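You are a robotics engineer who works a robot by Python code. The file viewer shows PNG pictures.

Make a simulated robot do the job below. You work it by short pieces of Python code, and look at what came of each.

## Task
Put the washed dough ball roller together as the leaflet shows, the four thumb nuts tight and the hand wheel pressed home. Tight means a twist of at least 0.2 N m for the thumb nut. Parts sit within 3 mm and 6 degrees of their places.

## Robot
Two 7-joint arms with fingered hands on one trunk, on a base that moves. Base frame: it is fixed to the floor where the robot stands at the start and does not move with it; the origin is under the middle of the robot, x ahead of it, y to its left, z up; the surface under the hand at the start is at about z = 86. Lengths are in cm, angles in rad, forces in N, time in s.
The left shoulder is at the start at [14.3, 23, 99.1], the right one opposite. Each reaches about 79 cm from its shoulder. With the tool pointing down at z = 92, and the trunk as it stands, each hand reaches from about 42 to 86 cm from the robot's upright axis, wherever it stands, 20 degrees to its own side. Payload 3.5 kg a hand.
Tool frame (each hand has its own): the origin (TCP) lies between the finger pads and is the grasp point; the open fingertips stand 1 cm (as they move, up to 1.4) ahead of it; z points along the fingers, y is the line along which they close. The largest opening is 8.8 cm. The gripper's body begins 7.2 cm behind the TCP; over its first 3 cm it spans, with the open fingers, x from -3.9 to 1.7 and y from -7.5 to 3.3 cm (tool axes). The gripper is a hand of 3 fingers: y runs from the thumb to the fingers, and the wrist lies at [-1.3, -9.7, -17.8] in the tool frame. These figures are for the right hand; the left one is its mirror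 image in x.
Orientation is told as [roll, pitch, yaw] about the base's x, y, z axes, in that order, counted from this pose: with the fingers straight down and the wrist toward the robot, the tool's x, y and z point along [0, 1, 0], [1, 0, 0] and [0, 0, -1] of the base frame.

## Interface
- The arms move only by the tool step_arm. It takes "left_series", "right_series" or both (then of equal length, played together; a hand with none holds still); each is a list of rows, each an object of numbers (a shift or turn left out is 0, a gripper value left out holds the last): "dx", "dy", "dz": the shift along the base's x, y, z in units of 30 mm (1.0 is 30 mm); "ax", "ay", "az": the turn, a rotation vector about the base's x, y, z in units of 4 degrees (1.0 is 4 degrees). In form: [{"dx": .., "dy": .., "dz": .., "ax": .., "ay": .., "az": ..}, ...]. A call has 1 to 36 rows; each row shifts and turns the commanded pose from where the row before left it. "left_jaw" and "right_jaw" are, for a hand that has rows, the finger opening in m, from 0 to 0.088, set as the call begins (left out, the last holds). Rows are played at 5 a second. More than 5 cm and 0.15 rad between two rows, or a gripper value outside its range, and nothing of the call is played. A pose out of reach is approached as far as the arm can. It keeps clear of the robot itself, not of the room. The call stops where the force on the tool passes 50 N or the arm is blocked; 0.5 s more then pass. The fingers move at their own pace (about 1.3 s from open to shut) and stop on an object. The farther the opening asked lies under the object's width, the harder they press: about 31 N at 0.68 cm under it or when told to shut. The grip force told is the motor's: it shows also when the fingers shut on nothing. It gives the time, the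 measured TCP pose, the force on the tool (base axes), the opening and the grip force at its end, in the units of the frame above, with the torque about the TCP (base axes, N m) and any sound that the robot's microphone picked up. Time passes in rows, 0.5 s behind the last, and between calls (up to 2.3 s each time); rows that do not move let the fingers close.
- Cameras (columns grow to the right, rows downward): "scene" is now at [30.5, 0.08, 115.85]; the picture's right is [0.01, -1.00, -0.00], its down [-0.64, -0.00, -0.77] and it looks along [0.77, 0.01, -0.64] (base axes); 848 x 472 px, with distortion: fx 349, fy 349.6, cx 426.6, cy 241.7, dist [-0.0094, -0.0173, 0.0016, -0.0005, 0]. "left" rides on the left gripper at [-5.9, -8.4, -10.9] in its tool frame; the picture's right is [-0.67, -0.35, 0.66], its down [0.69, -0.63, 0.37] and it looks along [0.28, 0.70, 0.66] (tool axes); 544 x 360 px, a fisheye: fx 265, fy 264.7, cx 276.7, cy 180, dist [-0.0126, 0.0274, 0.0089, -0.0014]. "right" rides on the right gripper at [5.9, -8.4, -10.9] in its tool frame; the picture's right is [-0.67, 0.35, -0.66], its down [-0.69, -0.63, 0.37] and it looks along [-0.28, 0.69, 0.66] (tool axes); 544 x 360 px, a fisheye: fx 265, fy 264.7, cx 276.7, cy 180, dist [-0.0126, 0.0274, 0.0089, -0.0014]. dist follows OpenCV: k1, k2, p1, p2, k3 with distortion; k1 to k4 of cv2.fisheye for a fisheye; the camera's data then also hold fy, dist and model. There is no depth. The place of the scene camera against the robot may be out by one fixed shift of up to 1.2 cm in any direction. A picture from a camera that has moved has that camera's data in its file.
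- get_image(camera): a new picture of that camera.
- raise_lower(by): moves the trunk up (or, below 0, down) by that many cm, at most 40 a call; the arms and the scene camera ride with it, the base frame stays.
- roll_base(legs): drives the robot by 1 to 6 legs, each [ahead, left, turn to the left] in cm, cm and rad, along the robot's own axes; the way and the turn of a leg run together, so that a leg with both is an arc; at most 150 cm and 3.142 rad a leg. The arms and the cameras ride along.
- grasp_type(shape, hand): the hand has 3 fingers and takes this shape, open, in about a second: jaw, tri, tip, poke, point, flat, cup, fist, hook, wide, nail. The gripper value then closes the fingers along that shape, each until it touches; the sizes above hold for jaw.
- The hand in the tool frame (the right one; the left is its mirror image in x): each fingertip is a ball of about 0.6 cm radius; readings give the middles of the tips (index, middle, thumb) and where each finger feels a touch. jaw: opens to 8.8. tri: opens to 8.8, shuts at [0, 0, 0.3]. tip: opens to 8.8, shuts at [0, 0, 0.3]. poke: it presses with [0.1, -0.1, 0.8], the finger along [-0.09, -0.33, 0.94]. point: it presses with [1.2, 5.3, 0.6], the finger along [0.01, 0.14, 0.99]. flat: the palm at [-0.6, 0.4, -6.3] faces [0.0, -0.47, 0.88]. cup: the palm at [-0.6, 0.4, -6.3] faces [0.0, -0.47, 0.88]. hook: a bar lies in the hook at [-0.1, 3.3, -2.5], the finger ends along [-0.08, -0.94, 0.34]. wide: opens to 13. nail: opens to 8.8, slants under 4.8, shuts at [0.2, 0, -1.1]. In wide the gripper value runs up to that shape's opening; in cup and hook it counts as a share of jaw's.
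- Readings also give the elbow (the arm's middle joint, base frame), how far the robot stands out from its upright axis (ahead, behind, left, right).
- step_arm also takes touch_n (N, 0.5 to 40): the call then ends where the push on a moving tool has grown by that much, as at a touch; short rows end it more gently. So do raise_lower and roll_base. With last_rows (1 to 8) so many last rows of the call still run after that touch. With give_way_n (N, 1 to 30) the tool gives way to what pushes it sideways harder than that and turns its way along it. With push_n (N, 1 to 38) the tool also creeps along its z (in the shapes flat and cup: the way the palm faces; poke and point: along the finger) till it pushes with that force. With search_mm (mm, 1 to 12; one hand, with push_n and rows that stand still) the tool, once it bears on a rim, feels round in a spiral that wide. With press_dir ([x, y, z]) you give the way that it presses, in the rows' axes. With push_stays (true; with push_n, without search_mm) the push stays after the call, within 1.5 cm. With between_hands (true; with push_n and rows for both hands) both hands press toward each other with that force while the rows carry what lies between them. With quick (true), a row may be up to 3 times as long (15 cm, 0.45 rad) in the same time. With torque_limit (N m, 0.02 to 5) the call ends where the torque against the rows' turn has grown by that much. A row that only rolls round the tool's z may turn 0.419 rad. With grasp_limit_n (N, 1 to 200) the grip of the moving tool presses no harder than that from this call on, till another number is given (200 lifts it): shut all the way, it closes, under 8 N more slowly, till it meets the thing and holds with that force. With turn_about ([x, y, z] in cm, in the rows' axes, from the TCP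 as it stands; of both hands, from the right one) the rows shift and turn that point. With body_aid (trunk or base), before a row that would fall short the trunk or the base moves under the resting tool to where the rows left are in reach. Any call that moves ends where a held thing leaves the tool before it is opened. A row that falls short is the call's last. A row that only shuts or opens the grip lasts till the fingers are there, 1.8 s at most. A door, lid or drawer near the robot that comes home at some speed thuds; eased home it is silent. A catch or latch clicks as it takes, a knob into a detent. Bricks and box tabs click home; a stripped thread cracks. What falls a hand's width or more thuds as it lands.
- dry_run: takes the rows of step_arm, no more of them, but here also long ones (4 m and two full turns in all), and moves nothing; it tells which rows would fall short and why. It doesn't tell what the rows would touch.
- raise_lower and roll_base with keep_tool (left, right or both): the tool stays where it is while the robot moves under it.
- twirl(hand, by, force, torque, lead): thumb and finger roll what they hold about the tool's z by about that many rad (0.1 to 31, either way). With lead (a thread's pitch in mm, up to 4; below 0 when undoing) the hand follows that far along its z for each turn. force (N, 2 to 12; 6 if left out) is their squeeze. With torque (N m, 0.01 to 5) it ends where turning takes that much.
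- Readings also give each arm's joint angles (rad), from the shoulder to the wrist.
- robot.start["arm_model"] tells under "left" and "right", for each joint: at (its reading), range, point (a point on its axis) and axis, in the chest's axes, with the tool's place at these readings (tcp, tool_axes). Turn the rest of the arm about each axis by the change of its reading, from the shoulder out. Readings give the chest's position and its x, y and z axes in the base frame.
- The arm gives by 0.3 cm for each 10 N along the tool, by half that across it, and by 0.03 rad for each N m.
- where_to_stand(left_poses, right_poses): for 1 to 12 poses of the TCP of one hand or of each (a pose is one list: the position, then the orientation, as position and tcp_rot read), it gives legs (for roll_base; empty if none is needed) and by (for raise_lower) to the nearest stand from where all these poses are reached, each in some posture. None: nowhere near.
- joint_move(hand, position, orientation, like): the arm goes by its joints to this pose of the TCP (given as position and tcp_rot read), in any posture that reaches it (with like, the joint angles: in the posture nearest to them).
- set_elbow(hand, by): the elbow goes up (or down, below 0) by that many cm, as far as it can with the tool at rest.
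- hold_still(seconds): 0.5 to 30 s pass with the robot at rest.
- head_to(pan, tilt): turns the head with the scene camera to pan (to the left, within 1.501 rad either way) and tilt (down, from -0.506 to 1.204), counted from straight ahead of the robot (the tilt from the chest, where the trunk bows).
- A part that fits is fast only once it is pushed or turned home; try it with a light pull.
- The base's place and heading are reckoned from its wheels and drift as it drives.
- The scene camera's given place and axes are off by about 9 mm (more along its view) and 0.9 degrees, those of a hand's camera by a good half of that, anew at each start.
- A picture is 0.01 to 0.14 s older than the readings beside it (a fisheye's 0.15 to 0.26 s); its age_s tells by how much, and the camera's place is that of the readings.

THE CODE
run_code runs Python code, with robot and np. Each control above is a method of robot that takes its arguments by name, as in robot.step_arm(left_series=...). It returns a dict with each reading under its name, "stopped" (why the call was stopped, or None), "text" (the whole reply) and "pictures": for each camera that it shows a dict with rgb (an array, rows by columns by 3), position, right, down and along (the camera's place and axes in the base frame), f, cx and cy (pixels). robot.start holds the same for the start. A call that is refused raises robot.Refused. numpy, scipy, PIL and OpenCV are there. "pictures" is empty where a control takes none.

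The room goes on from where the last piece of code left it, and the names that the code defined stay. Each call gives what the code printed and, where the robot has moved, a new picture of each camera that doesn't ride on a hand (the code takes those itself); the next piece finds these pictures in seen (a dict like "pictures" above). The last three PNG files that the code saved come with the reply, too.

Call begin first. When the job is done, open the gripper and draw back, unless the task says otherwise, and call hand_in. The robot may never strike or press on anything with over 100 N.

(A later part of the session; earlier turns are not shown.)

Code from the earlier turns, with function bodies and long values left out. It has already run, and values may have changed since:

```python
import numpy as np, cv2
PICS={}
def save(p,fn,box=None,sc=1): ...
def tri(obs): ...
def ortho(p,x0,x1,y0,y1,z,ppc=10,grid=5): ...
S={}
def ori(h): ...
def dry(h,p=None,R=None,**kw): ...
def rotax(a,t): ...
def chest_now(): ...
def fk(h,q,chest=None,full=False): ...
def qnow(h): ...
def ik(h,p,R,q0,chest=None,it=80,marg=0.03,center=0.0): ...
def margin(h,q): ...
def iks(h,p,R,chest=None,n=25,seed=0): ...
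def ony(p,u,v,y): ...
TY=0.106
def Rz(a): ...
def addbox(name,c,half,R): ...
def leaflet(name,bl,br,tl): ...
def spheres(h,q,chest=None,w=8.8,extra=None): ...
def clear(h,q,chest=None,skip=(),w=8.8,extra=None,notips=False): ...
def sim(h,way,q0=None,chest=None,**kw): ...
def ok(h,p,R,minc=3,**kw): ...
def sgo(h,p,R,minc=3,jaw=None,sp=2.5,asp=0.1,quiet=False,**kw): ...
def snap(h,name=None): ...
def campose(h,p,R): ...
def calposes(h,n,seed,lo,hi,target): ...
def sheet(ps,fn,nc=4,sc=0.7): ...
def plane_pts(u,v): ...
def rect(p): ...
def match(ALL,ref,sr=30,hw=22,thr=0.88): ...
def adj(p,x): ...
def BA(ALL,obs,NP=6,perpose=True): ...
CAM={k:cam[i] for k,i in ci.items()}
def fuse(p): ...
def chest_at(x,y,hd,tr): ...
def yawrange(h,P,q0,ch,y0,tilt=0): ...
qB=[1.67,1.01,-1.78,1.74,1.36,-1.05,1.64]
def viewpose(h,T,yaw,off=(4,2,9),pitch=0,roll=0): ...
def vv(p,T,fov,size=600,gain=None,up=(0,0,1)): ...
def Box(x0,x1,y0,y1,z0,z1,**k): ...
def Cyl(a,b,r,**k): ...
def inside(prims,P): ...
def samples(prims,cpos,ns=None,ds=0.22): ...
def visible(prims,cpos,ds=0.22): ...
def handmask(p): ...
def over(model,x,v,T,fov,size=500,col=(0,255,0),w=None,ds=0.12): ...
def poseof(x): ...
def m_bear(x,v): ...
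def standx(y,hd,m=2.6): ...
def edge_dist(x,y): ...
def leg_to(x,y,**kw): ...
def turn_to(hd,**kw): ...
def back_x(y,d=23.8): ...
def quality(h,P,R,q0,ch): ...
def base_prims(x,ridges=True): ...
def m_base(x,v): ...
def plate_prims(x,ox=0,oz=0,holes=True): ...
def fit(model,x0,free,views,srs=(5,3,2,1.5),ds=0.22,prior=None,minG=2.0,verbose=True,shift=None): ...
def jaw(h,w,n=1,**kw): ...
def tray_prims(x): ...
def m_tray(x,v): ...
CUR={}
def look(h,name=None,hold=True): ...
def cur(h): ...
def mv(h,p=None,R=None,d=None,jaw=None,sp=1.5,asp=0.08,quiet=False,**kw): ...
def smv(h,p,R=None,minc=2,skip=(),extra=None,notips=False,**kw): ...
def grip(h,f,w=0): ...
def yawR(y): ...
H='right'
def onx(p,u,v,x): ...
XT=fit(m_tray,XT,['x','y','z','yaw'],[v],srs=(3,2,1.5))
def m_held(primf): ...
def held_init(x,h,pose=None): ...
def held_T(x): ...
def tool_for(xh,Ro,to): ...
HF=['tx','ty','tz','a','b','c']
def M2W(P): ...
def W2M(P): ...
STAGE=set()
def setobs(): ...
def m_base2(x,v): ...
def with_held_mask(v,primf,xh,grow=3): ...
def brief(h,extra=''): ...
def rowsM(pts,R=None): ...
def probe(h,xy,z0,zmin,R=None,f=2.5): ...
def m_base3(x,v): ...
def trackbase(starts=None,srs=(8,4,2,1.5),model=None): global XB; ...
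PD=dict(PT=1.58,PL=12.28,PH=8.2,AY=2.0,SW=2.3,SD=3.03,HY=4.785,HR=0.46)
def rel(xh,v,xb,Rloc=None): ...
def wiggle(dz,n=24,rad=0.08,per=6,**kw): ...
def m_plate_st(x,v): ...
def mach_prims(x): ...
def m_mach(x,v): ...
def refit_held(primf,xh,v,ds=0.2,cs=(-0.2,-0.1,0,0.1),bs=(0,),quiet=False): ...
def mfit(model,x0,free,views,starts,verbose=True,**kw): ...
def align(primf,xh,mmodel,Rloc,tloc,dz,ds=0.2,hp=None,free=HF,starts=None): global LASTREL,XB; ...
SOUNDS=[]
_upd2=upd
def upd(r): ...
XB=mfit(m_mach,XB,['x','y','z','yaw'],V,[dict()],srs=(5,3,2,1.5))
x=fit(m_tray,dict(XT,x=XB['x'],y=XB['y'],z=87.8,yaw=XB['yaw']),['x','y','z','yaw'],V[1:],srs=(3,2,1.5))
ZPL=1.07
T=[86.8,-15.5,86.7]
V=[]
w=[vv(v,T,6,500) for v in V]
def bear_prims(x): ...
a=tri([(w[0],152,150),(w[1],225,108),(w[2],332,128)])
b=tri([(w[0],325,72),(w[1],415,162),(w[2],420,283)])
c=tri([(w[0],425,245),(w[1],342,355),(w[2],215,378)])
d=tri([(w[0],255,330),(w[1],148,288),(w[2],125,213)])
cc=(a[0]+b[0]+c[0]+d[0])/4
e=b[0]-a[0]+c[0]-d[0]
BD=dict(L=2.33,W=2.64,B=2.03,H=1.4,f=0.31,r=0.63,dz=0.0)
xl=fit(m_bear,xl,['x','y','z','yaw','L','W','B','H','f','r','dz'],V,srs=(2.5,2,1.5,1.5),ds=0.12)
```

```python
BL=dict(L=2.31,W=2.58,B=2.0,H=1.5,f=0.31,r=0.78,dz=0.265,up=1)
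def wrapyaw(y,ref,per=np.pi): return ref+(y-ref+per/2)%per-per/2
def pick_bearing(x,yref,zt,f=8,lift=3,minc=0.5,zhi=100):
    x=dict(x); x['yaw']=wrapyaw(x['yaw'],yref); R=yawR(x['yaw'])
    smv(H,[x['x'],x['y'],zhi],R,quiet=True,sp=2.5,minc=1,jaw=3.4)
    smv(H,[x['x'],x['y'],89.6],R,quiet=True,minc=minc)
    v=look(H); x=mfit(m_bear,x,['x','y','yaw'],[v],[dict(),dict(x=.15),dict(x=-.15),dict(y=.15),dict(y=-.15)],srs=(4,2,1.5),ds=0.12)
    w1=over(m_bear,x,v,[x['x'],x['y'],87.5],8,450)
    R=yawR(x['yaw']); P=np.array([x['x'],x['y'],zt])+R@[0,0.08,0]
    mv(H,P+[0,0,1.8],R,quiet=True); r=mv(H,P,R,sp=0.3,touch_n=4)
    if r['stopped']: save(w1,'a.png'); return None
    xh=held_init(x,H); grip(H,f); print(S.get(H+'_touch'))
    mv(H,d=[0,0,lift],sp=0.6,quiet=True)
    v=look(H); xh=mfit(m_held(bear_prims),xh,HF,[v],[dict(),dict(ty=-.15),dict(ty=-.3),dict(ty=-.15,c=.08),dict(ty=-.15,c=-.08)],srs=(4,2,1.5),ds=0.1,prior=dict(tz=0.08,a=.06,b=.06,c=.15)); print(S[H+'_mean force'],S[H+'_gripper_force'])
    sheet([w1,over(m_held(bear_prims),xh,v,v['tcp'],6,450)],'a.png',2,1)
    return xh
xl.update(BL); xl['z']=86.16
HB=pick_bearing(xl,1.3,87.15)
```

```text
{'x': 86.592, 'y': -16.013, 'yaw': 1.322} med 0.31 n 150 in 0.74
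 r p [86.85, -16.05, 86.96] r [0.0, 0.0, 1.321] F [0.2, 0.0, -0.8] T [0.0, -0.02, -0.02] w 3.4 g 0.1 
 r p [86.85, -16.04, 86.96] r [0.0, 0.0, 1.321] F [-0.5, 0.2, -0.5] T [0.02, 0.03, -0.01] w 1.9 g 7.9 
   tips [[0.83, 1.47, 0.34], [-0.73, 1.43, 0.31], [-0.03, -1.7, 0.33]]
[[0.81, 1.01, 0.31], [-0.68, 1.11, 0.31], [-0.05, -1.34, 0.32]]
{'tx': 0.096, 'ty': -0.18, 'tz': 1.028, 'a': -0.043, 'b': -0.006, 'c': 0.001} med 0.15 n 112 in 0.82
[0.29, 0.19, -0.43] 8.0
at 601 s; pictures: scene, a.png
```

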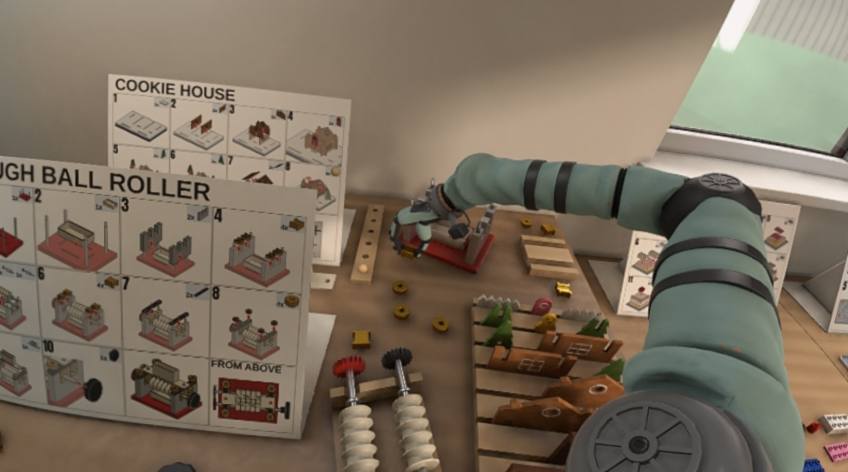

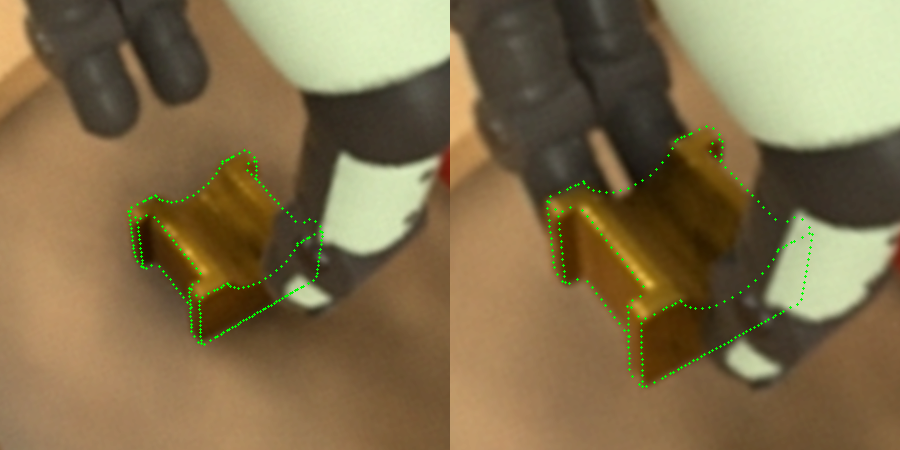

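```python
ZTOP=ZPL+7.5; ZSLOT=ZTOP-3.05; AY=2.02
BP=dict(tz=0.06,a=.05,b=.05)
BST=[dict(),dict(c=.05),dict(c=-.05)]
def balign(xh,sx,sy,z,dz=0,off=(0,0)):
    return align(bear_prims,xh,m_mach,Rz(np.pi),[sx*6.78+off[0],sy*AY+off[1],z],dz,ds=0.1,hp=BP,starts=BST)
def show(xh,primf,v,T,fov=12,size=600,fn='a.png'):
    w=over(m_mach,XB,v,T,fov,size); w=over(m_held(primf),xh,v,None,fov,w=w,col=(0,0,255)); 
    if fn: save(w,fn)
    return w
def bear_hover(xh,sx,sy):
    P,R=tool_for(xh,poseof(XB)[0]@Rz(np.pi),M2W([sx*6.78,sy*AY,ZTOP+1.0]))
    p0=cur(H)[0]
    if p0[2]<100.4: smv(H,[p0[0],p0[1],100.5],quiet=True,minc=-1,sp=2)
    smv(H,[P[0],P[1],100.5],R,quiet=True,minc=1,sp=2.5)
    mv(H,P,R,quiet=True,sp=0.8)
    xh,v,P,R=balign(xh,sx,sy,ZTOP+0.35)
    xh,v,P,R=balign(xh,sx,sy,ZTOP+0.25)
    return xh,v
HB,v=bear_hover(HB,-1,1); show(HB,bear_prims,v,M2W([-6.78,0,ZTOP]),14,700)
```

```text
held [0.032, -0.118, 1.058, -0.03, -0.004, 0.026] in 0.80 n 108 | base [96.465, -23.075, 86.357, -1.879] in 0.83 n 498 F [0.31, 0.06, -0.1]
  in machine frame [-6.8   2.1   9.51] [ 0.001 -0.014 -0.021]
held [0.041, -0.121, 1.068, -0.025, 0.002, 0.024] in 0.76 n 104 | base [96.395, -23.079, 86.349, -1.878] in 0.81 n 487 F [0.18, 0.19, -0.62]
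  in machine frame [-6.78  1.94  8.99] [-0.011 -0.007 -0.004]
at 608 s; pictures: scene, a.png
```

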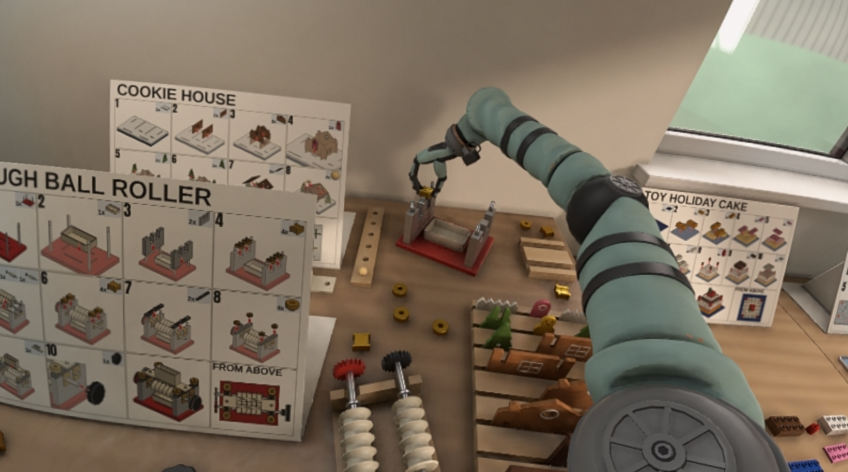

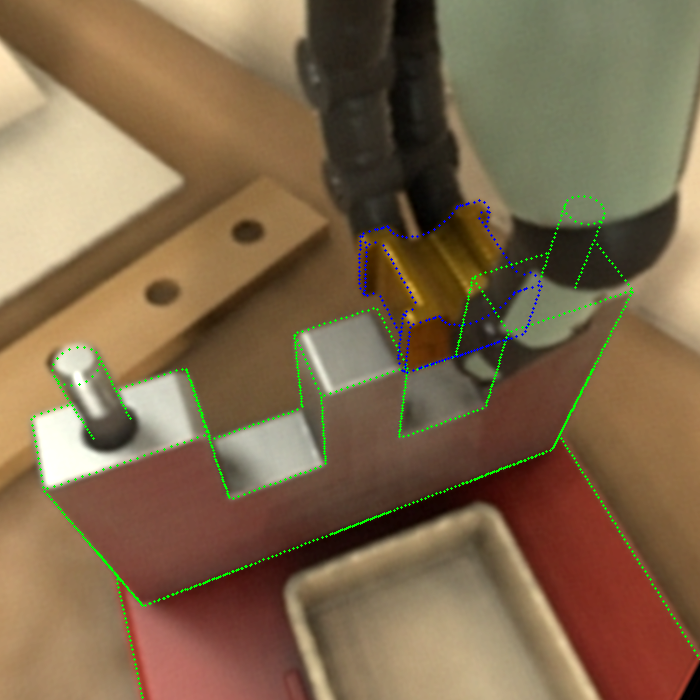

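```python
r=mv(H,d=[0,0,-1.2],sp=0.1,touch_n=2.5)
if not r['stopped']: r=mv(H,d=[0,0,-(ZTOP+0.25-1.2-ZSLOT+0.3)],sp=0.12,touch_n=3)
HB,v,P,R=balign(HB,-1,1,ZSLOT,None); print('seat',ZSLOT)
show(HB,bear_prims,v,M2W([-6.78,1,ZSLOT+1]),10,600)
```

```text
r p [100.71, -17.06, 95.07] r [-0.004, 0.024, 1.291] F [-1.5, 0.2, -1.3] T [-0.02, -0.02, -0.01] w 1.96 g 8.0 
 r p [100.6, -16.99, 92.95] r [-0.006, 0.024, 1.291] F [-0.5, -0.1, 0.9] T [-0.01, -0.03, 0.03] w 2.04 g 7.9 STOP: stopped in row 21 (right hand): the force on the tool changed by as much as was asked
held [-0.018, -0.111, 1.053, -0.056, -0.033, 0.026] in 0.86 n 76 | base [96.536, -22.977, 86.39, -1.875] in 0.83 n 403 F [-0.4, -0.54, 0.98]
  in machine frame [-6.85  2.09  5.58] [0.038 0.032 0.   ]
seat 5.5200000000000005
at 616 s; pictures: scene, a.png
```

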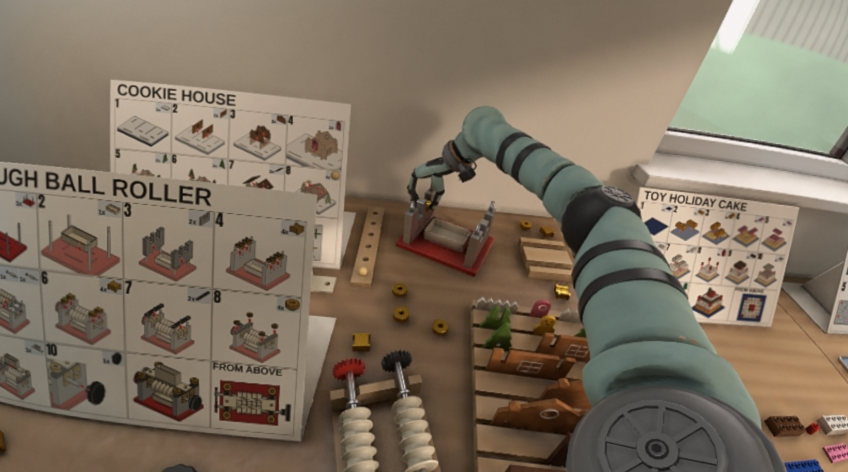

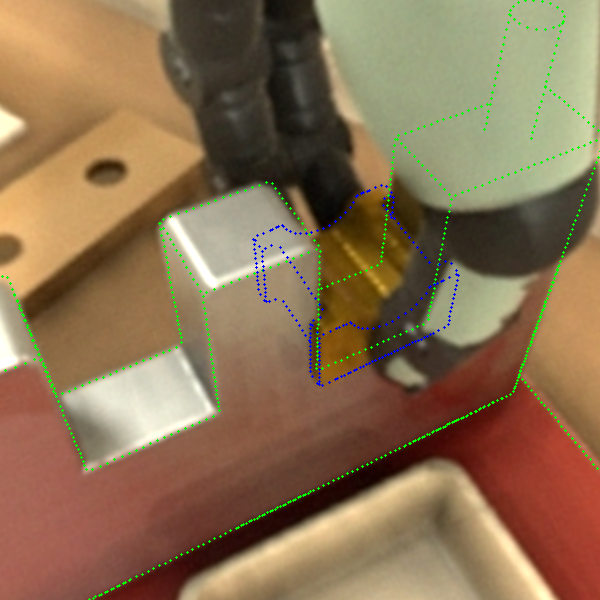

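```python
def release(w=3.4,up=None,zto=100.5):
    jaw(H,w,n=3); CUR.pop(H,None); p0=cur(H)[0]
    r=mv(H,[p0[0],p0[1],zto],sp=0.7,touch_n=4,quiet=True); return r
release()
def goldc(v,T,rad=2.5,z=86.9):
    im=ortho(v,T[0]-rad,T[0]+rad,T[1]-rad,T[1]+rad,z,20,0); hsv=cv2.cvtColor(im,cv2.COLOR_RGB2HSV)
    m=((hsv[...,1]>165)&(hsv[...,0]>10)&(hsv[...,0]<32)).astype('u1'); m=cv2.morphologyEx(m,cv2.MORPH_CLOSE,np.ones((7,7)))
    n,lab,st,ce=cv2.connectedComponentsWithStats(m); k=1+st[1:,4].argmax()
    return np.array([T[0]+rad-ce[k,1]/20,T[1]+rad-ce[k,0]/20])
def find_bearing(V,T,D,z0,rad=3):
    c=np.mean([goldc(v,T,rad) for v in V],0); x=dict(D,x=c[0],y=c[1],z=z0,yaw=0.)
    x=mfit(m_bear,x,['x','y','yaw'],V,[dict(yaw=a) for a in np.arange(-6,6)*np.pi/12],srs=(4,2.5,1.5),ds=0.15)
    sheet([over(m_bear,x,v,[x['x'],x['y'],87],6,400) for v in V],'a.png',len(V),1); return x
T=[86.5,-46.5,86.7]; V=[]
smv(H,[90,-35,101],yawR(0.6),quiet=True,sp=2.5,jaw=5)
for yaw,off in ((0.7,(3,1,10)),(-0.2,(3,1,10))):
    P,R=viewpose(H,T,yaw,off)
    smv(H,[P[0],P[1],101],R,quiet=True,sp=2.5,minc=1); smv(H,P,R,quiet=True,minc=1); V.append(look(H)); mv(H,cur(H)[0]*[1,1,0]+[0,0,101],quiet=True)
xl=find_bearing(V,T,BL,86.16)
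```

```text
Traceback (most recent call last):
  File "code82", line 19, in <module>
    smv(H,[P[0],P[1],101],R,quiet=True,sp=2.5,minc=1); smv(H,P,R,quiet=True,minc=1); V.append(look(H)); mv(H,cur(H)[0]*[1,1,0]+[0,0,101],quiet=True)
    ~~~^^^^^^^^^^^^^^^^^^^^^^^^^^^^^^^^^^^^^^^^^^^^^^
  File "code42", line 27, in smv
    if not o: raise RuntimeError('not moved: %s %s'%(res,t))
              ^^^^^^^^^^^^^^^^^^^^^^^^^^^^^^^^^^^^^^^^^^^^^^
RuntimeError: not moved: ((3.9, 'leaf3', 'hand'), np.float64(2.1), np.float64(0.03)) right hand would fall short: row 3, 4, 5, 6, 7, 8, 9 (row 3: joint 2 at its end (1 is at the shoulder); short by 0.4 cm and 0.087 rad; another posture of the arm reaches the last pose; with body_aid the robot looks for a place from which the rows are in reach)
at 628 s; pictures: scene
```

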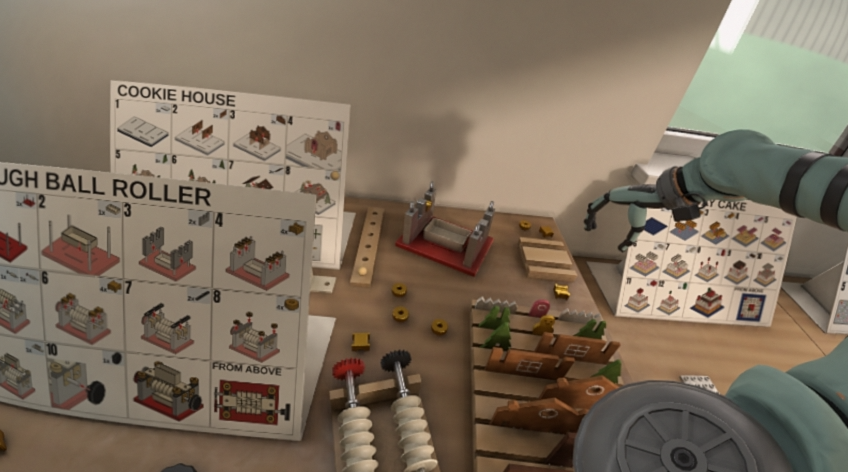

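```python
xl=find_bearing(V,T,BL,86.16); print(qnow(H),S['right_elbow'])
for yw in (wrapyaw(xl['yaw'],0),wrapyaw(xl['yaw'],0)+np.pi*(-1 if wrapyaw(xl['yaw'],0)>0 else 1)):
    print(yw,ok(H,[xl['x'],xl['y'],87.15],[0,0,yw],skip=('table',),w=3.4))
```

```text
{'x': 86.929, 'y': -46.752, 'yaw': -1.551} med 0.18 n 186 in 0.89
[ 1.361  2.527 -1.67   1.737  2.604 -0.84  -0.391] [53.58, -62.25, 125.77]
-1.5508804255705644 (False, ((2.0, 'leaf3', 'hand'), np.float64(0.0), np.float64(0.03)), 'every row is in reach')
1.5907122280192287 (False, ((-1.5, 'leaf3', 'hand'), np.float64(0.4), np.float64(0.03)), 'every row is in reach')
at 628 s; pictures: scene, a.png
```

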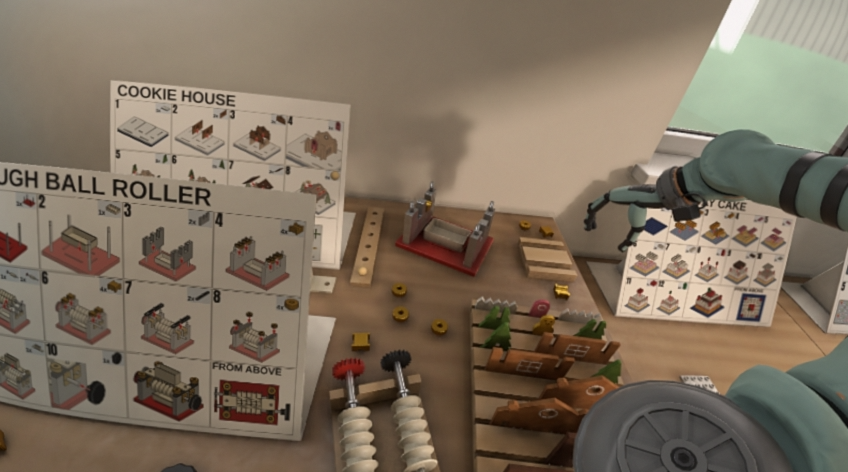

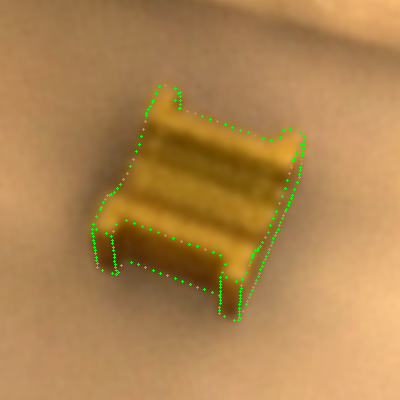

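```python
s=look('scene'); h0=adj(PICS['h0'],CAM['scene']); h3=PICS['h3']; h2=adj(PICS['h2'],CAM['scene'])
bl=tri([(s,617,316),(h0,1110/1.8,441/1.8),(h2,1274/1.8,444/1.8),(h3,250+1136/3.2,60+578/3.2)]);tl=tri([(s,641,186),(h0,1117/1.8,279/1.8),(h2,1317/1.8,254/1.8),(h3,250+1175/3.2,60+238/3.2)]);br=tri([(s,772,326),(h0,1304/1.8,424/1.8),(h2,1496/1.8,441/1.8)])
print(bl,tl,br)
print(tri([(s,633,166),(h0,1108/1.8,257/1.8),(h2,1306/1.8,228/1.8),(h3,250+1157/3.2,60+180/3.2)]))
```

```text
(array([ 95.0686, -65.8711,  74.9399]), [array([ 0.7, -1. ]), array([-0.6,  0.6]), array([0.2, 0.4]), array([ 0. , -0.2])]) (array([112.195 , -65.3132,  99.8378]), [array([0.3, 0.4]), array([0.1, 0.8]), array([ 0.7, -0.7]), array([-0.8, -0.5])]) (array([ 102.7333, -110.754 ,   72.5754]), [array([0.6, 0.7]), array([-0.3, -0.1]), array([-0.1, -0.4])])
(array([115.1045, -63.3447, 102.9432]), [array([1.9, 1.1]), array([-1. ,  0.2]), array([ 1.6, -2.6]), array([-1.6,  1.7])])
at 629 s; pictures: scene
```

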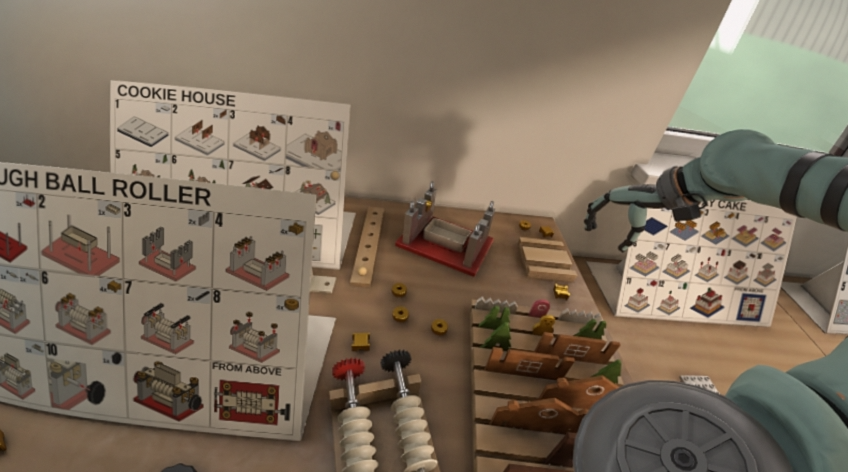

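```python
leaflet('leaf3',[95,-65.5,75],[100,-108,75],[110,-64,100.5]); addbox('sill',[122,-115,102],[9,52,3],Rz(TY)); addbox('table',[74.5,28,83.8],[36,80.5,2],Rz(TY))
HB=pick_bearing(xl,1.5,87.15,zhi=98); print(clear(H,qnow(H),notips=True),qnow(H))
```

```text
{'x': 86.931, 'y': -46.812, 'yaw': 1.593} med 0.27 n 156 in 0.74
 r p [86.98, -46.88, 87.06] r [0.0, -0.006, 1.593] F [-0.3, 0.0, 0.5] T [0.01, -0.01, 0.03] w 3.3 g 0.0 
 r p [87.0, -46.87, 87.05] r [0.0, -0.006, 1.593] F [-0.8, 0.5, 0.4] T [-0.01, 0.0, 0.0] w 1.74 g 8.5 
   tips [[0.84, 1.44, 0.36], [-0.73, 1.52, 0.34], [0.02, -1.72, 0.29]]
[[0.71, 1.06, 0.45], [-0.71, 1.1, 0.24], [-0.02, -1.27, 0.31]]
{'tx': -0.043, 'ty': -0.19, 'tz': 1.024, 'a': -0.034, 'b': 0.005, 'c': -0.033} med 0.29 n 99 in 0.81
[-0.15, 0.01, -0.62] 8.3
(5.5, 'stand', 'hand') [ 2.243  2.353 -2.384  1.361  2.768 -1.454 -1.096]
at 639 s; pictures: scene, a.png
```

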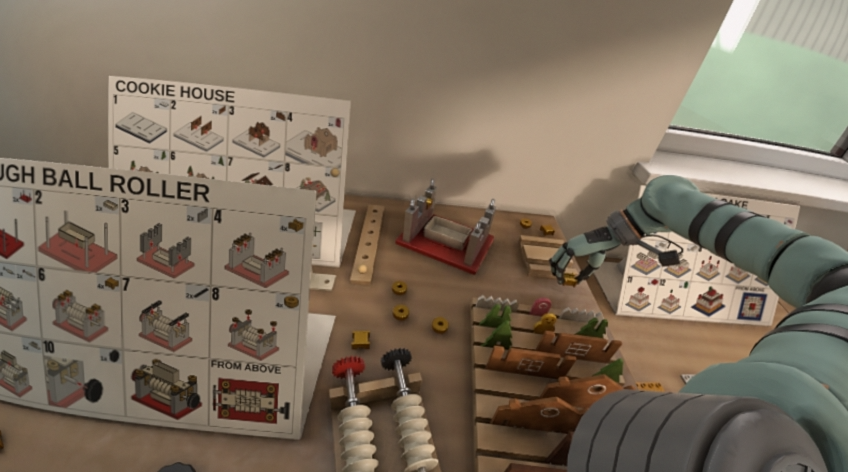

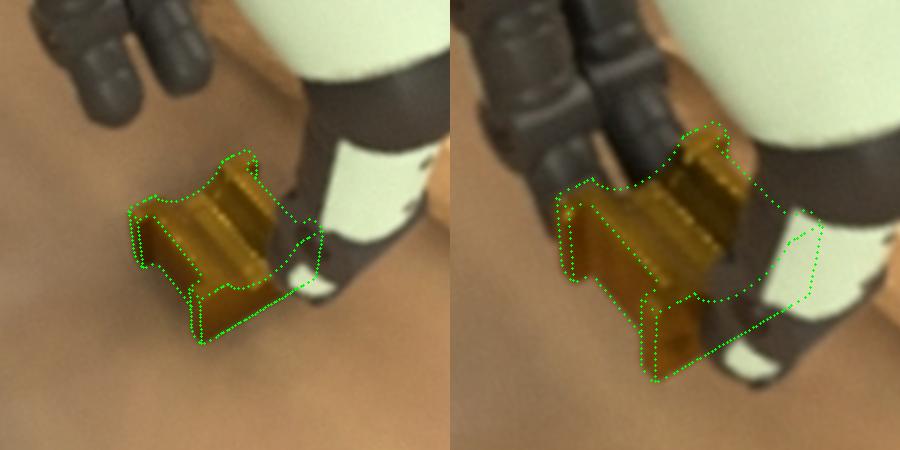

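```python
def bear_down(xh,sx,sy,zseat,extra=0.3):
    r=mv(H,d=[0,0,-1.2 if zseat<7 else -0.8],sp=0.1,touch_n=2.5)
    if not r['stopped']: r=mv(H,d=[0,0,-(ZTOP+0.25-(1.2 if zseat<7 else 0.8)-zseat+extra)],sp=0.12,touch_n=3)
    xh,v,P,R=balign(xh,sx,sy,zseat,None); print('seat',zseat)
    show(xh,bear_prims,v,M2W([sx*6.78,sy*AY,zseat+1]),10,500); return xh
HB,v=bear_hover(HB,-1,-1)
HB=bear_down(HB,-1,-1,ZSLOT)
```

```text
held [-0.018, -0.169, 1.026, -0.019, 0.0, -0.016] in 0.78 n 99 | base [96.42, -23.084, 86.365, -1.875] in 0.88 n 587 F [0.31, 0.16, -0.66]
  in machine frame [-6.94 -2.1   9.7 ] [ 0.01  -0.02  -0.018]
held [-0.033, -0.157, 1.04, -0.018, -0.004, -0.013] in 0.76 n 102 | base [96.404, -23.1, 86.371, -1.877] in 0.84 n 567 F [0.28, -0.08, -0.86]
  in machine frame [-6.78 -1.91  8.93] [ 0.    -0.001 -0.004]
 r p [96.6, -15.81, 95.06] r [0.003, 0.019, 1.257] F [0.1, 0.2, -1.4] T [-0.01, -0.01, 0.0] w 1.8 g 8.1 
 r p [96.44, -15.92, 92.98] r [0.003, 0.019, 1.255] F [0.2, 0.0, 0.4] T [-0.01, 0.01, 0.0] w 1.75 g 7.7 STOP: stopped in row 21 (right hand): the force on the tool changed by as much as was asked
held [-0.148, -0.164, 1.065, -0.032, -0.053, 0.013] in 0.87 n 71 | base [96.386, -23.104, 86.35, -1.878] in 0.83 n 506 F [0.0, -0.58, 0.57]
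  in machine frame [-6.8  -1.96  5.6 ] [ 0.048  0.013 -0.021]
seat 5.5200000000000005
at 656 s; pictures: scene, a.png
```

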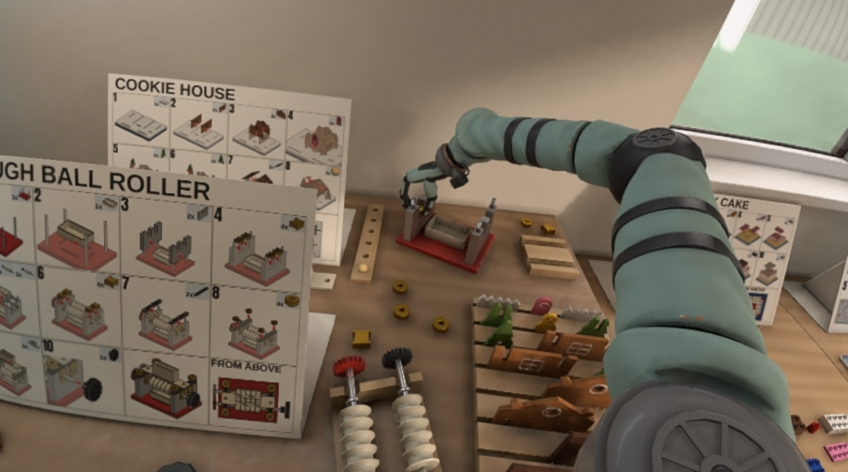

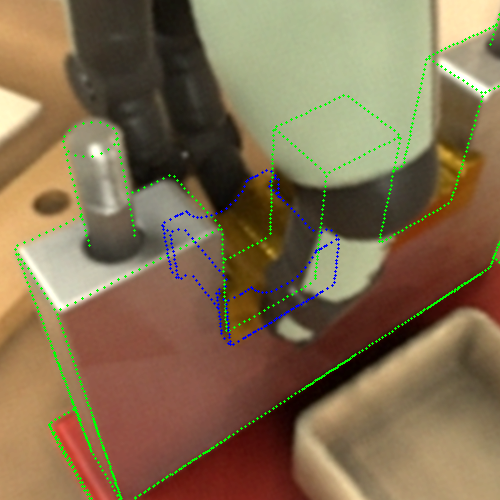

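```python
release()
smv(H,[85,-26,108],yawR(0.6),quiet=True,sp=2.5); print(qnow(H))
WORK=(20.4,-28,0.87)
def qual(h,P,yw,q0,ch):
    q,e=ik(h,P,[0,0,yw],q0,ch,center=0.5,it=60)
    if e>0.15: return '      --      '
    return '%.1f/%.2f/%4.1f'%(q[3],margin(h,q).min(),clear(h,q,ch,skip=('table',),notips=True,w=4)[0])
for st in [(20.4,-28,0.87,19.5),(20.4,-28,0.87,30),(10,-28,0.87,19.5),(5,-15,0.6,19.5),(5,-5,0.3,19.5),(5,-20,0.3,19.5)]:
    ch=chest_at(*st); print(st,*[qual(H,P,yw,qB,ch) for P,yw in (([46.5,20,87],0.6),([45,33,87],0.6),([44.5,26.5,87],0.9),([42,15.5,87],0.13),([45.5,2,87],0.8),([44,-9,87],1.65),([55,-16,91],-1.07),([55,-16,91],2.07))])
qL=qnow('left')
for st in [(16,10,0.1,19.5),(15,10,-0.3,19.5),(14,18,-0.3,19.5),(15,15,0.1,25),(2,5,0.1,19.5),(2,10,-0.3,19.5)]:
    ch=chest_at(*st); print(st,*[qual('left',P,yw,qL,ch) for P,yw in (([75.1,33.3,87],-1.5),([68.2,43.1,87],0.4),([75,46.6,87],0.1),([46.5,20,87],0.4),([45,33,87],0.4))])
```

```text
[ 2.121  2.133 -1.691  2.016  1.922 -1.431  1.033]
(20.4, -28, 0.87, 19.5) 1.2/0.56/ 1.7       --       0.9/0.39/ 3.3 1.2/0.21/ 5.7 2.2/0.21/ 3.7       --             --             --      
(20.4, -28, 0.87, 30) 0.8/0.32/ 1.7       --             --       0.8/0.19/ 5.7 1.9/0.58/ 4.4 2.3/0.18/ 1.0       --       2.3/0.20/ 1.0
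(10, -28, 0.87, 19.5) 1.2/0.75/ 1.7       --       0.8/0.55/ 3.3 1.3/0.26/ 5.7 2.2/0.35/ 4.4 2.5/0.03/ 1.0       --       2.2/0.27/ 1.0
(5, -15, 0.6, 19.5) 1.5/0.82/ 1.7 0.5/0.25/ 1.9 1.3/0.67/ 3.3 1.6/0.21/ 5.7 2.3/0.21/ 4.4 2.5/0.06/ 1.0       --       2.0/0.31/ 1.0
(5, -5, 0.3, 19.5) 1.7/0.74/ 1.7 0.9/0.27/ 1.9 1.4/0.59/ 3.3 1.8/0.22/ 5.7 2.3/0.20/ 4.4 2.3/0.18/ 1.0       --       1.8/0.31/ 1.0
(5, -20, 0.3, 19.5) 0.7/0.15/ 1.7       --             --       0.9/0.18/ 5.7 1.8/0.68/ 4.4 2.1/0.44/ 1.0 1.7/0.03/ 1.0 1.6/0.50/ 1.0
(16, 10, 0.1, 19.5) 0.9/0.69/ 4.6       --       1.5/0.99/ 4.1       --             --      
(15, 10, -0.3, 19.5) 1.4/0.42/ 4.6 2.2/0.33/ 0.2 1.8/0.67/ 6.9       --             --      
(14, 18, -0.3, 19.5) 1.4/0.54/ 4.6 2.2/0.32/-2.9 1.9/0.61/ 2.7       --             --      
(15, 15, 0.1, 25) 0.4/0.39/ 3.5       --       1.4/1.15/ 3.3       --             --      
(2, 5, 0.1, 19.5)       --             --             --             --             --      
(2, 10, -0.3, 19.5)       --       1.6/0.88/ 0.2 1.2/1.13/ 6.9       --             --
at 664 s; pictures: scene
```

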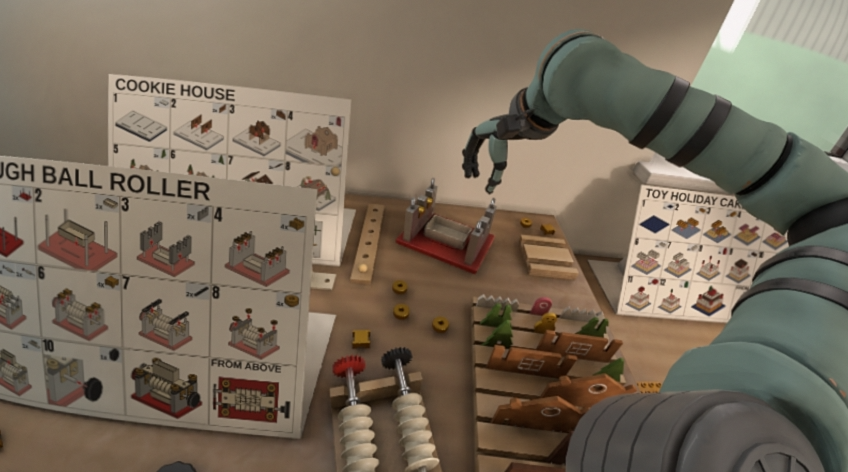

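```python
for st in [(17,8,-0.1,19.5),(17,8,-0.2,22),(17,3,-0.2,19.5),(21,-42,-0.1,19.5),(21,-46,-0.2,19.5)]:
    ch=chest_at(*st); print(st,*[qual('left',P,yw,qL,ch) for P,yw in (([75.1,33.3,87],-1.5),([68.2,43.1,87],-1.1),([75,46.6,87],0.1),([80.5,-21.5,87],0),([80.5,-26,87],0),([86,-17,87],0))])
smv(H,[76,-22,118],yawR(0.7),quiet=True,sp=2.5)
def drive(x,y,hd):
    bx,by,bh=S['robot x, y, heading']
    if abs(hd-bh)>0.02:
        if edge_dist(bx,by)<23.3: leg_to(back_x(by),by)
        turn_to(hd)
    bx,by,bh=S['robot x, y, heading']
    if abs(y-by)>6:
        m=max(edge_dist(bx,by),0); xs=min(x,standx(y,hd,4.0)); xs0=standx(by,hd,4.0)
        if bx>xs0+0.4: leg_to(xs0,by)
        leg_to(xs,y)
    leg_to(min(x,standx(y,hd,2.5)),y); CUR.clear(); print('at',S['robot x, y, heading'],'edge',round(edge_dist(*S['robot x, y, heading'][:2]),1))
drive(17,6,-0.15); brief('left'); brief('right'); print(qnow('left'))
upd(robot.head_to(pan=0.6,tilt=0.6))
```

```text
(17, 8, -0.1, 19.5) 1.3/0.51/ 4.6 1.6/0.38/ 3.8 1.7/0.77/ 4.4       --             --             --      
(17, 8, -0.2, 22) 1.3/0.48/ 4.6 1.6/0.26/ 3.8 1.8/0.75/ 6.9       --             --             --      
(17, 3, -0.2, 19.5) 1.3/0.40/ 4.6 1.5/0.41/ 3.8 1.7/0.76/ 6.9       --             --             --      
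(21, -42, -0.1, 19.5)       --             --             --       1.8/0.69/-2.2       --       1.5/0.97/-4.5
(21, -46, -0.2, 19.5)       --             --             --       1.9/0.61/-0.7 1.9/0.60/-0.7 1.6/0.89/-4.0
at [17.0, 6.05, -0.144] edge 22.0
 l p [51.84, 36.15, 124.02] r [0.0, -0.002, -0.147] F [0.7, -0.5, -0.2] T [-0.01, 0.0, 0.03] w 8.77 g 0.1 
 r p [51.43, -38.12, 118.07] r [-0.001, -0.003, -0.324] F [0.9, 0.4, 0.8] T [0.0, 0.0, 0.01] w 3.27 g 0.0 
[ 1.232  2.553 -0.382  2.084  2.829 -1.562  0.817]
at 677 s; pictures: scene
```

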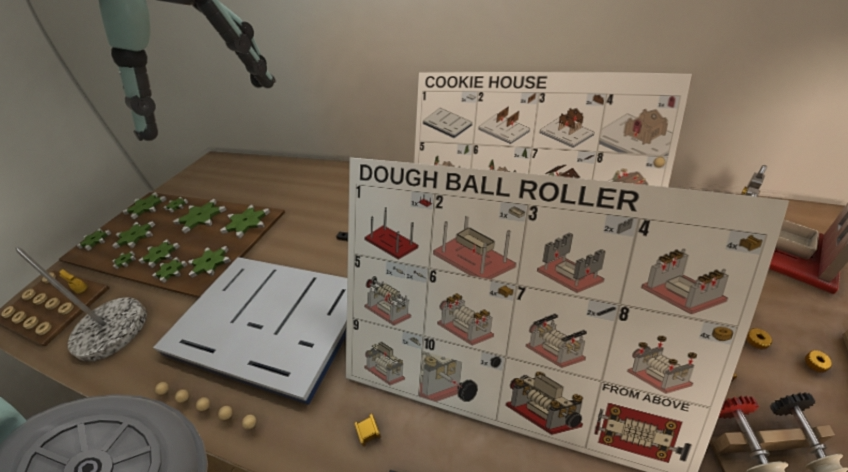

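```python
s=look('scene'); hL=adj(PICS['hL'],CAM['scene'])
t=tri([(s,20,249),(hL,388/1.8,395/1.8),(h2,10/1.8,571/1.8)]); print(t)
addbox('pole',[t[0][0],t[0][1],(t[0][2]+86)/2],[1,1,(t[0][2]-86)/2],np.eye(3))
leaflet('leaf1',[49.8,32.9,86],[53.6,-8.6,86],[64.6,34.5,111.3]); leaflet('leaf2',[79.2,38.2,86],[83.8,-3.3,86],[94.2,39.8,111.2])
addbox('foot1',[61,13,86.1],[9.7,21,0.15],Rz(0.095))
H='left'
upd(robot.grasp_type(shape='tri',hand=H)); jaw(H,5)
for way in ([([62,48,118],[0,0,-0.3]),([70,50,100],[0,0,-0.4]),([72,46,98],[0,0,-1.3]),([75.1,33.3,98],[0,0,-1.5]),([75.1,33.3,87.2],[0,0,-1.5])],):
    print(*sim(H,[(np.array(p_,float),r_) for p_,r_ in way],w=5,skip=('table',))[0],sep='\n')
smv(H,[62,48,118],yawR(-0.3),sp=2.5); print(qnow(H),S['left_elbow'])
smv(H,[70,50,100],yawR(-0.4),sp=2.5); print(qnow(H),S['left_elbow'],clear(H,qnow(H)))
V=[look(H)]
smv(H,[72,46,98],yawR(-1.3),sp=2.5); print(qnow(H),S['left_elbow'],clear(H,qnow(H)))
V.append(look(H))
sheet([vv(v,[72,42,86.5],24,600) for v in V],'a.png',2,1)
```

```text
(array([ 39.344 ,  76.8165, 106.6906]), [array([ 1. , -3.3]), array([0.4, 1. ]), array([-1.2,  1.9])])
((12.0, 'leaf1', 'tip'), np.float64(0.0), np.float64(0.07))
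((11.6, 'leaf1', 'cam'), np.float64(0.0), np.float64(0.32))
((11.4, 'leaf2', 'tip'), np.float64(0.0), np.float64(0.03))
((5.6, 'leaf1', 'cam'), np.float64(0.0), np.float64(0.07))
((3.6, 'leaf2', 'tip'), np.float64(0.0), np.float64(0.23))
 l p [62.16, 47.89, 117.98] r [0.001, -0.005, -0.299] F [-0.1, -0.2, 0.6] T [-0.03, -0.03, 0.02] w 4.93 g 0.0 
[ 1.494  2.225 -0.925  1.782  2.557 -1.536  0.387] [26.65, 55.7, 124.13]
 l p [70.04, 49.84, 99.93] r [0.0, -0.003, -0.402] F [-0.2, 0.0, -0.5] T [0.0, 0.01, 0.01] w 4.93 g 0.1 
[ 1.353  2.032 -1.346  1.728  2.363 -0.897 -0.127] [32.86, 56.39, 121.73] (11.6, 'leaf1', 'cam')
 l p [72.08, 46.16, 98.06] r [-0.003, -0.001, -1.293] F [0.3, -0.1, -0.1] T [-0.02, -0.01, 0.02] w 4.93 g 0.1 
[ 1.162  1.689 -1.042  1.302  2.876 -1.58  -0.853] [41.36, 55.12, 117.02] (10.7, 'leaf2', 'tip')
at 688 s; pictures: scene, a.png
```

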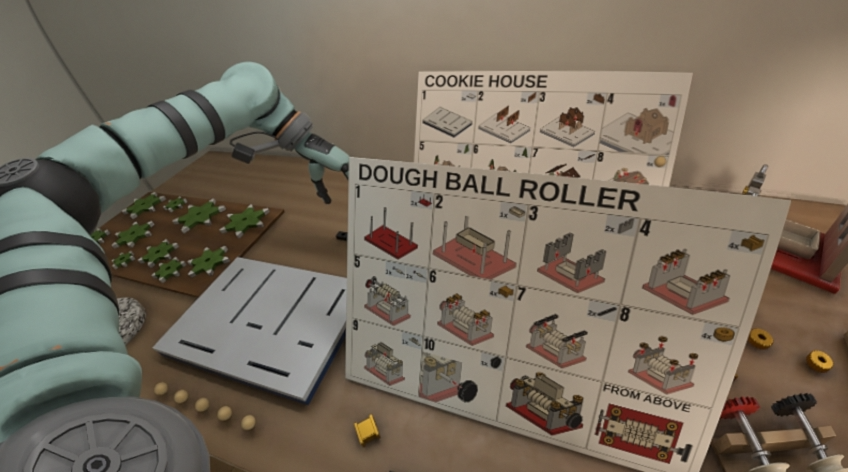

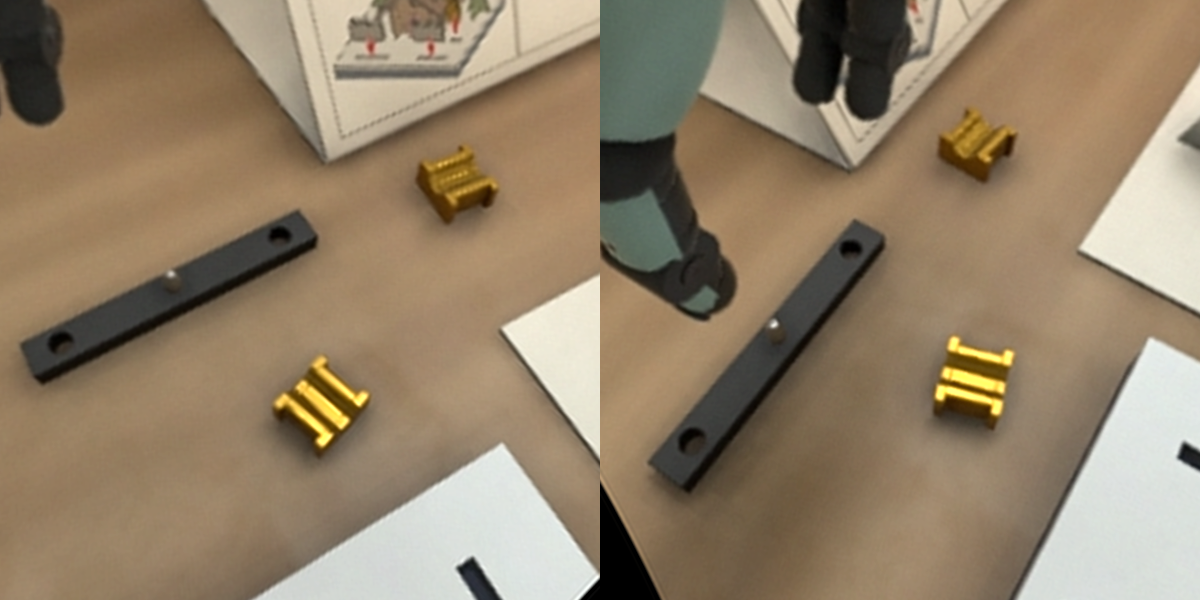

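```python
xA=find_bearing(V,[75.1,33.3,87],BL,86.16); xBb=find_bearing(V,[68.2,43.1,87],BL,86.16)
w=[vv(v,[72,42,86.5],24,600) for v in V]
ha=tri([(w[0],279,235),(w[1],251,248)]);hb=tri([(w[0],61,343),(w[1],92,441)]);pn=tri([(w[0],171,273),(w[1],174,323)]); print(ha,hb,pn)
# strap: local x across, y along
def strap_prims(x):
    W,L,T=x['W']/2,x['L']/2,x['T']
    return [Box(-W,W,-L,L,0,T),Cyl([0,0,T],[0,0,T+x['ph']],x['pr'])]+[Cyl([0,s*x['HY'],-0.001],[0,s*x['HY'],T+.001],x['HR'],neg=True) for s in(1,-1)]
def m_strap(x,v): return (strap_prims(x),)+poseof(x)
c=(ha[0]+hb[0])/2;d=hb[0]-ha[0]
xS=dict(x=c[0],y=c[1],z=86.05,yaw=np.arctan2(d[1],d[0])-np.pi/2,W=1.6,L=12.3,T=c[2]-86.05,HY=4.8,HR=0.45,ph=pn[0][2]-c[2],pr=0.3)
xS=fit(m_strap,xS,['x','y','z','yaw','W','L','T','HY','HR','ph','pr'],V,srs=(3,2,1.5),ds=0.15)
sheet([over(m_strap,xS,v,c,15,500) for v in V],'a.png',2,1)
for st in [(21,-42,-0.1,19.5),(21,-50,-0.1,19.5),(20,-45,-0.4,22),(21,-48,-0.3,26)]:
    ch=chest_at(*st)
    for yw in (0,0.5,1.0):
        out=[]
        for P in ([80.5,-21.5,87.1],[83,-26,87.1],[86,-20,87.1]):
            q,e=ik('left',P,[0,0,yw],qnow('left'),ch,center=0.5,it=60); out.append((round(e,1),round(margin('left',q).min(),2),clear('left',q,ch,skip=('table',),notips=True,w=4)))
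        print(st,yw,*[(float(a),float(b),c) for a,b,c in out])
```

```text
{'x': 74.374, 'y': 33.662, 'yaw': -1.529} med 0.26 n 356 in 0.85
{'x': 67.525, 'y': 43.122, 'yaw': 0.422} med 0.25 n 341 in 0.82
(array([74.8076, 41.7156, 87.1256]), [array([-0. , -0.8]), array([0.3, 0.7])]) (array([73.7763, 51.1866, 86.7218]), [array([ 0. , -0.5]), array([0.2, 0.5])]) (array([74.3006, 46.3735, 87.9777]), [array([ 0. , -0.5]), array([0.2, 0.5])])
{'x': 74.355, 'y': 46.418, 'z': 85.924, 'yaw': 0.125, 'W': 1.585, 'L': 12.425, 'T': 0.89, 'HY': 4.816, 'HR': 0.461, 'ph': 1.028, 'pr': 0.113} med 0.08 n 723 in 0.95 maxshift 0.02
(21, -42, -0.1, 19.5) 0 (0.0, 0.68, (-1.7, 'leaf1', 'fore')) (0.0, 0.81, (-1.4, 'leaf1', 'fore')) (0.0, 0.95, (-3.1, 'leaf1', 'fore'))
(21, -42, -0.1, 19.5) 0.5 (0.0, 0.72, (-0.9, 'leaf1', 'fore')) (0.0, 0.79, (-0.7, 'leaf1', 'fore')) (0.0, 0.99, (-2.2, 'leaf1', 'fore'))
(21, -42, -0.1, 19.5) 1.0 (0.0, 0.21, (0.9, 'leaf1', 'fore')) (0.0, 0.24, (0.5, 'rack3', 'hand')) (0.0, 0.45, (-0.8, 'leaf1', 'fore'))
(21, -50, -0.1, 19.5) 0 (0.0, 0.71, (-0.1, 'rack', 'cam')) (0.0, 0.8, (0.9, 'pl1', 'hand')) (0.0, 0.99, (-0.5, 'leaf1', 'fore'))
(21, -50, -0.1, 19.5) 0.5 (0.0, 0.71, (1.8, 'rack2', 'cam')) (0.0, 0.83, (0.5, 'rack3', 'hand')) (0.0, 0.99, (1.0, 'leaf1', 'fore'))
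(21, -50, -0.1, 19.5) 1.0 (0.0, 0.39, (2.4, 'rack2', 'hand')) (0.0, 0.37, (0.5, 'rack3', 'hand')) (0.0, 0.63, (0.9, 'pl1', 'cam'))
(20, -45, -0.4, 22) 0 (0.0, 0.53, (-0.1, 'rack', 'cam')) (0.0, 0.62, (0.8, 'leaf1', 'fore')) (0.0, 0.78, (-1.5, 'leaf1', 'fore'))
(20, -45, -0.4, 22) 0.5 (0.0, 0.54, (1.4, 'leaf1', 'fore')) (0.0, 0.65, (0.5, 'rack3', 'hand')) (0.0, 0.79, (-0.5, 'leaf1', 'fore'))
(20, -45, -0.4, 22) 1.0 (0.0, 0.21, (1.0, 'leaf1', 'fore')) (0.0, 0.18, (0.5, 'rack3', 'hand')) (0.0, 0.43, (-0.1, 'leaf1', 'fore'))
(21, -48, -0.3, 26) 0 (0.0, 0.69, (-0.1, 'rack', 'cam')) (0.0, 0.78, (0.9, 'pl1', 'hand')) (0.0, 0.96, (-0.3, 'leaf1', 'fore'))
(21, -48, -0.3, 26) 0.5 (0.0, 0.69, (1.8, 'rack2', 'cam')) (0.0, 0.81, (0.5, 'rack3', 'hand')) (0.0, 0.96, (1.3, 'leaf1', 'fore'))
(21, -48, -0.3, 26) 1.0 (0.0, 0.34, (2.4, 'rack2', 'hand')) (0.0, 0.32, (0.5, 'rack3', 'hand')) (0.0, 0.56, (0.9, 'pl1', 'cam'))
at 688 s; pictures: a.png
```

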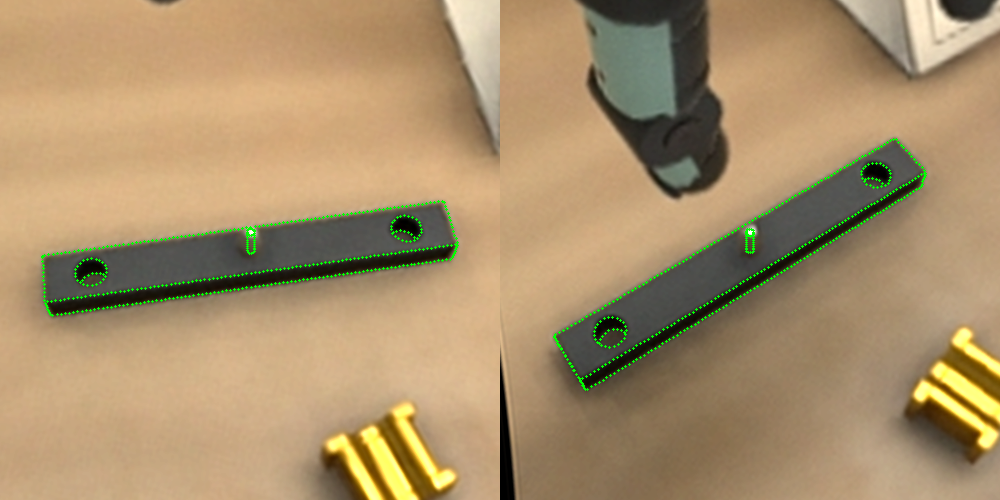

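```python
SD=dict(W=1.59,L=12.42,T=0.82,HY=4.8,HR=0.46,ph=1.05,pr=0.25)
for st in [(0,0,-0.15,19.5),(-5,0,-0.15,19.5),(-8,6,-0.15,19.5),(0,-10,-0.15,19.5),(-5,-8,-0.15,19.5),(0,-5,0.3,19.5)]:
    ch=chest_at(*st); print(st,*[qual('left',P,yw,qnow('left'),ch) for P,yw in (([46,21,87.1],0.4),([46.3,16,87.1],0.4),([46.8,10,87.1],0.4),([41,29,87.1],0.1),([46,21,87.1],-0.5),([46,21,87.1],-1.1))])
```

```text
(0, 0, -0.15, 19.5) 2.4/0.12/ 2.2 2.3/0.17/ 2.3 2.2/0.14/ 2.4       --       2.3/0.18/ 2.3 2.1/0.38/ 3.5
(-5, 0, -0.15, 19.5) 2.2/0.30/ 2.2 2.2/0.35/ 2.3 2.1/0.37/ 2.4 2.4/0.14/ 4.6 2.1/0.36/ 2.3 1.9/0.58/ 3.5
(-8, 6, -0.15, 19.5) 2.0/0.46/ 2.2 2.0/0.48/ 2.3 1.8/0.40/ 2.4 2.3/0.21/ 4.6 2.0/0.47/ 2.3 1.8/0.67/ 3.5
(0, -10, -0.15, 19.5) 2.4/0.14/ 2.2 2.4/0.12/ 2.3 2.4/0.15/ 2.4 2.3/0.03/ 4.6 2.2/0.31/ 2.3 2.0/0.40/ 3.5
(-5, -8, -0.15, 19.5) 2.2/0.31/ 2.2 2.2/0.30/ 2.3 2.2/0.35/ 2.4 2.3/0.25/ 4.6 2.1/0.45/ 2.3 1.8/0.56/ 3.5
(0, -5, 0.3, 19.5) 2.0/0.52/ 2.2 2.0/0.55/ 2.3 1.9/0.64/ 2.4 2.2/0.36/ 4.6 1.9/0.61/ 2.3 1.7/0.82/ 3.5
at 688 s; pictures: none, as the robot has not moved
```

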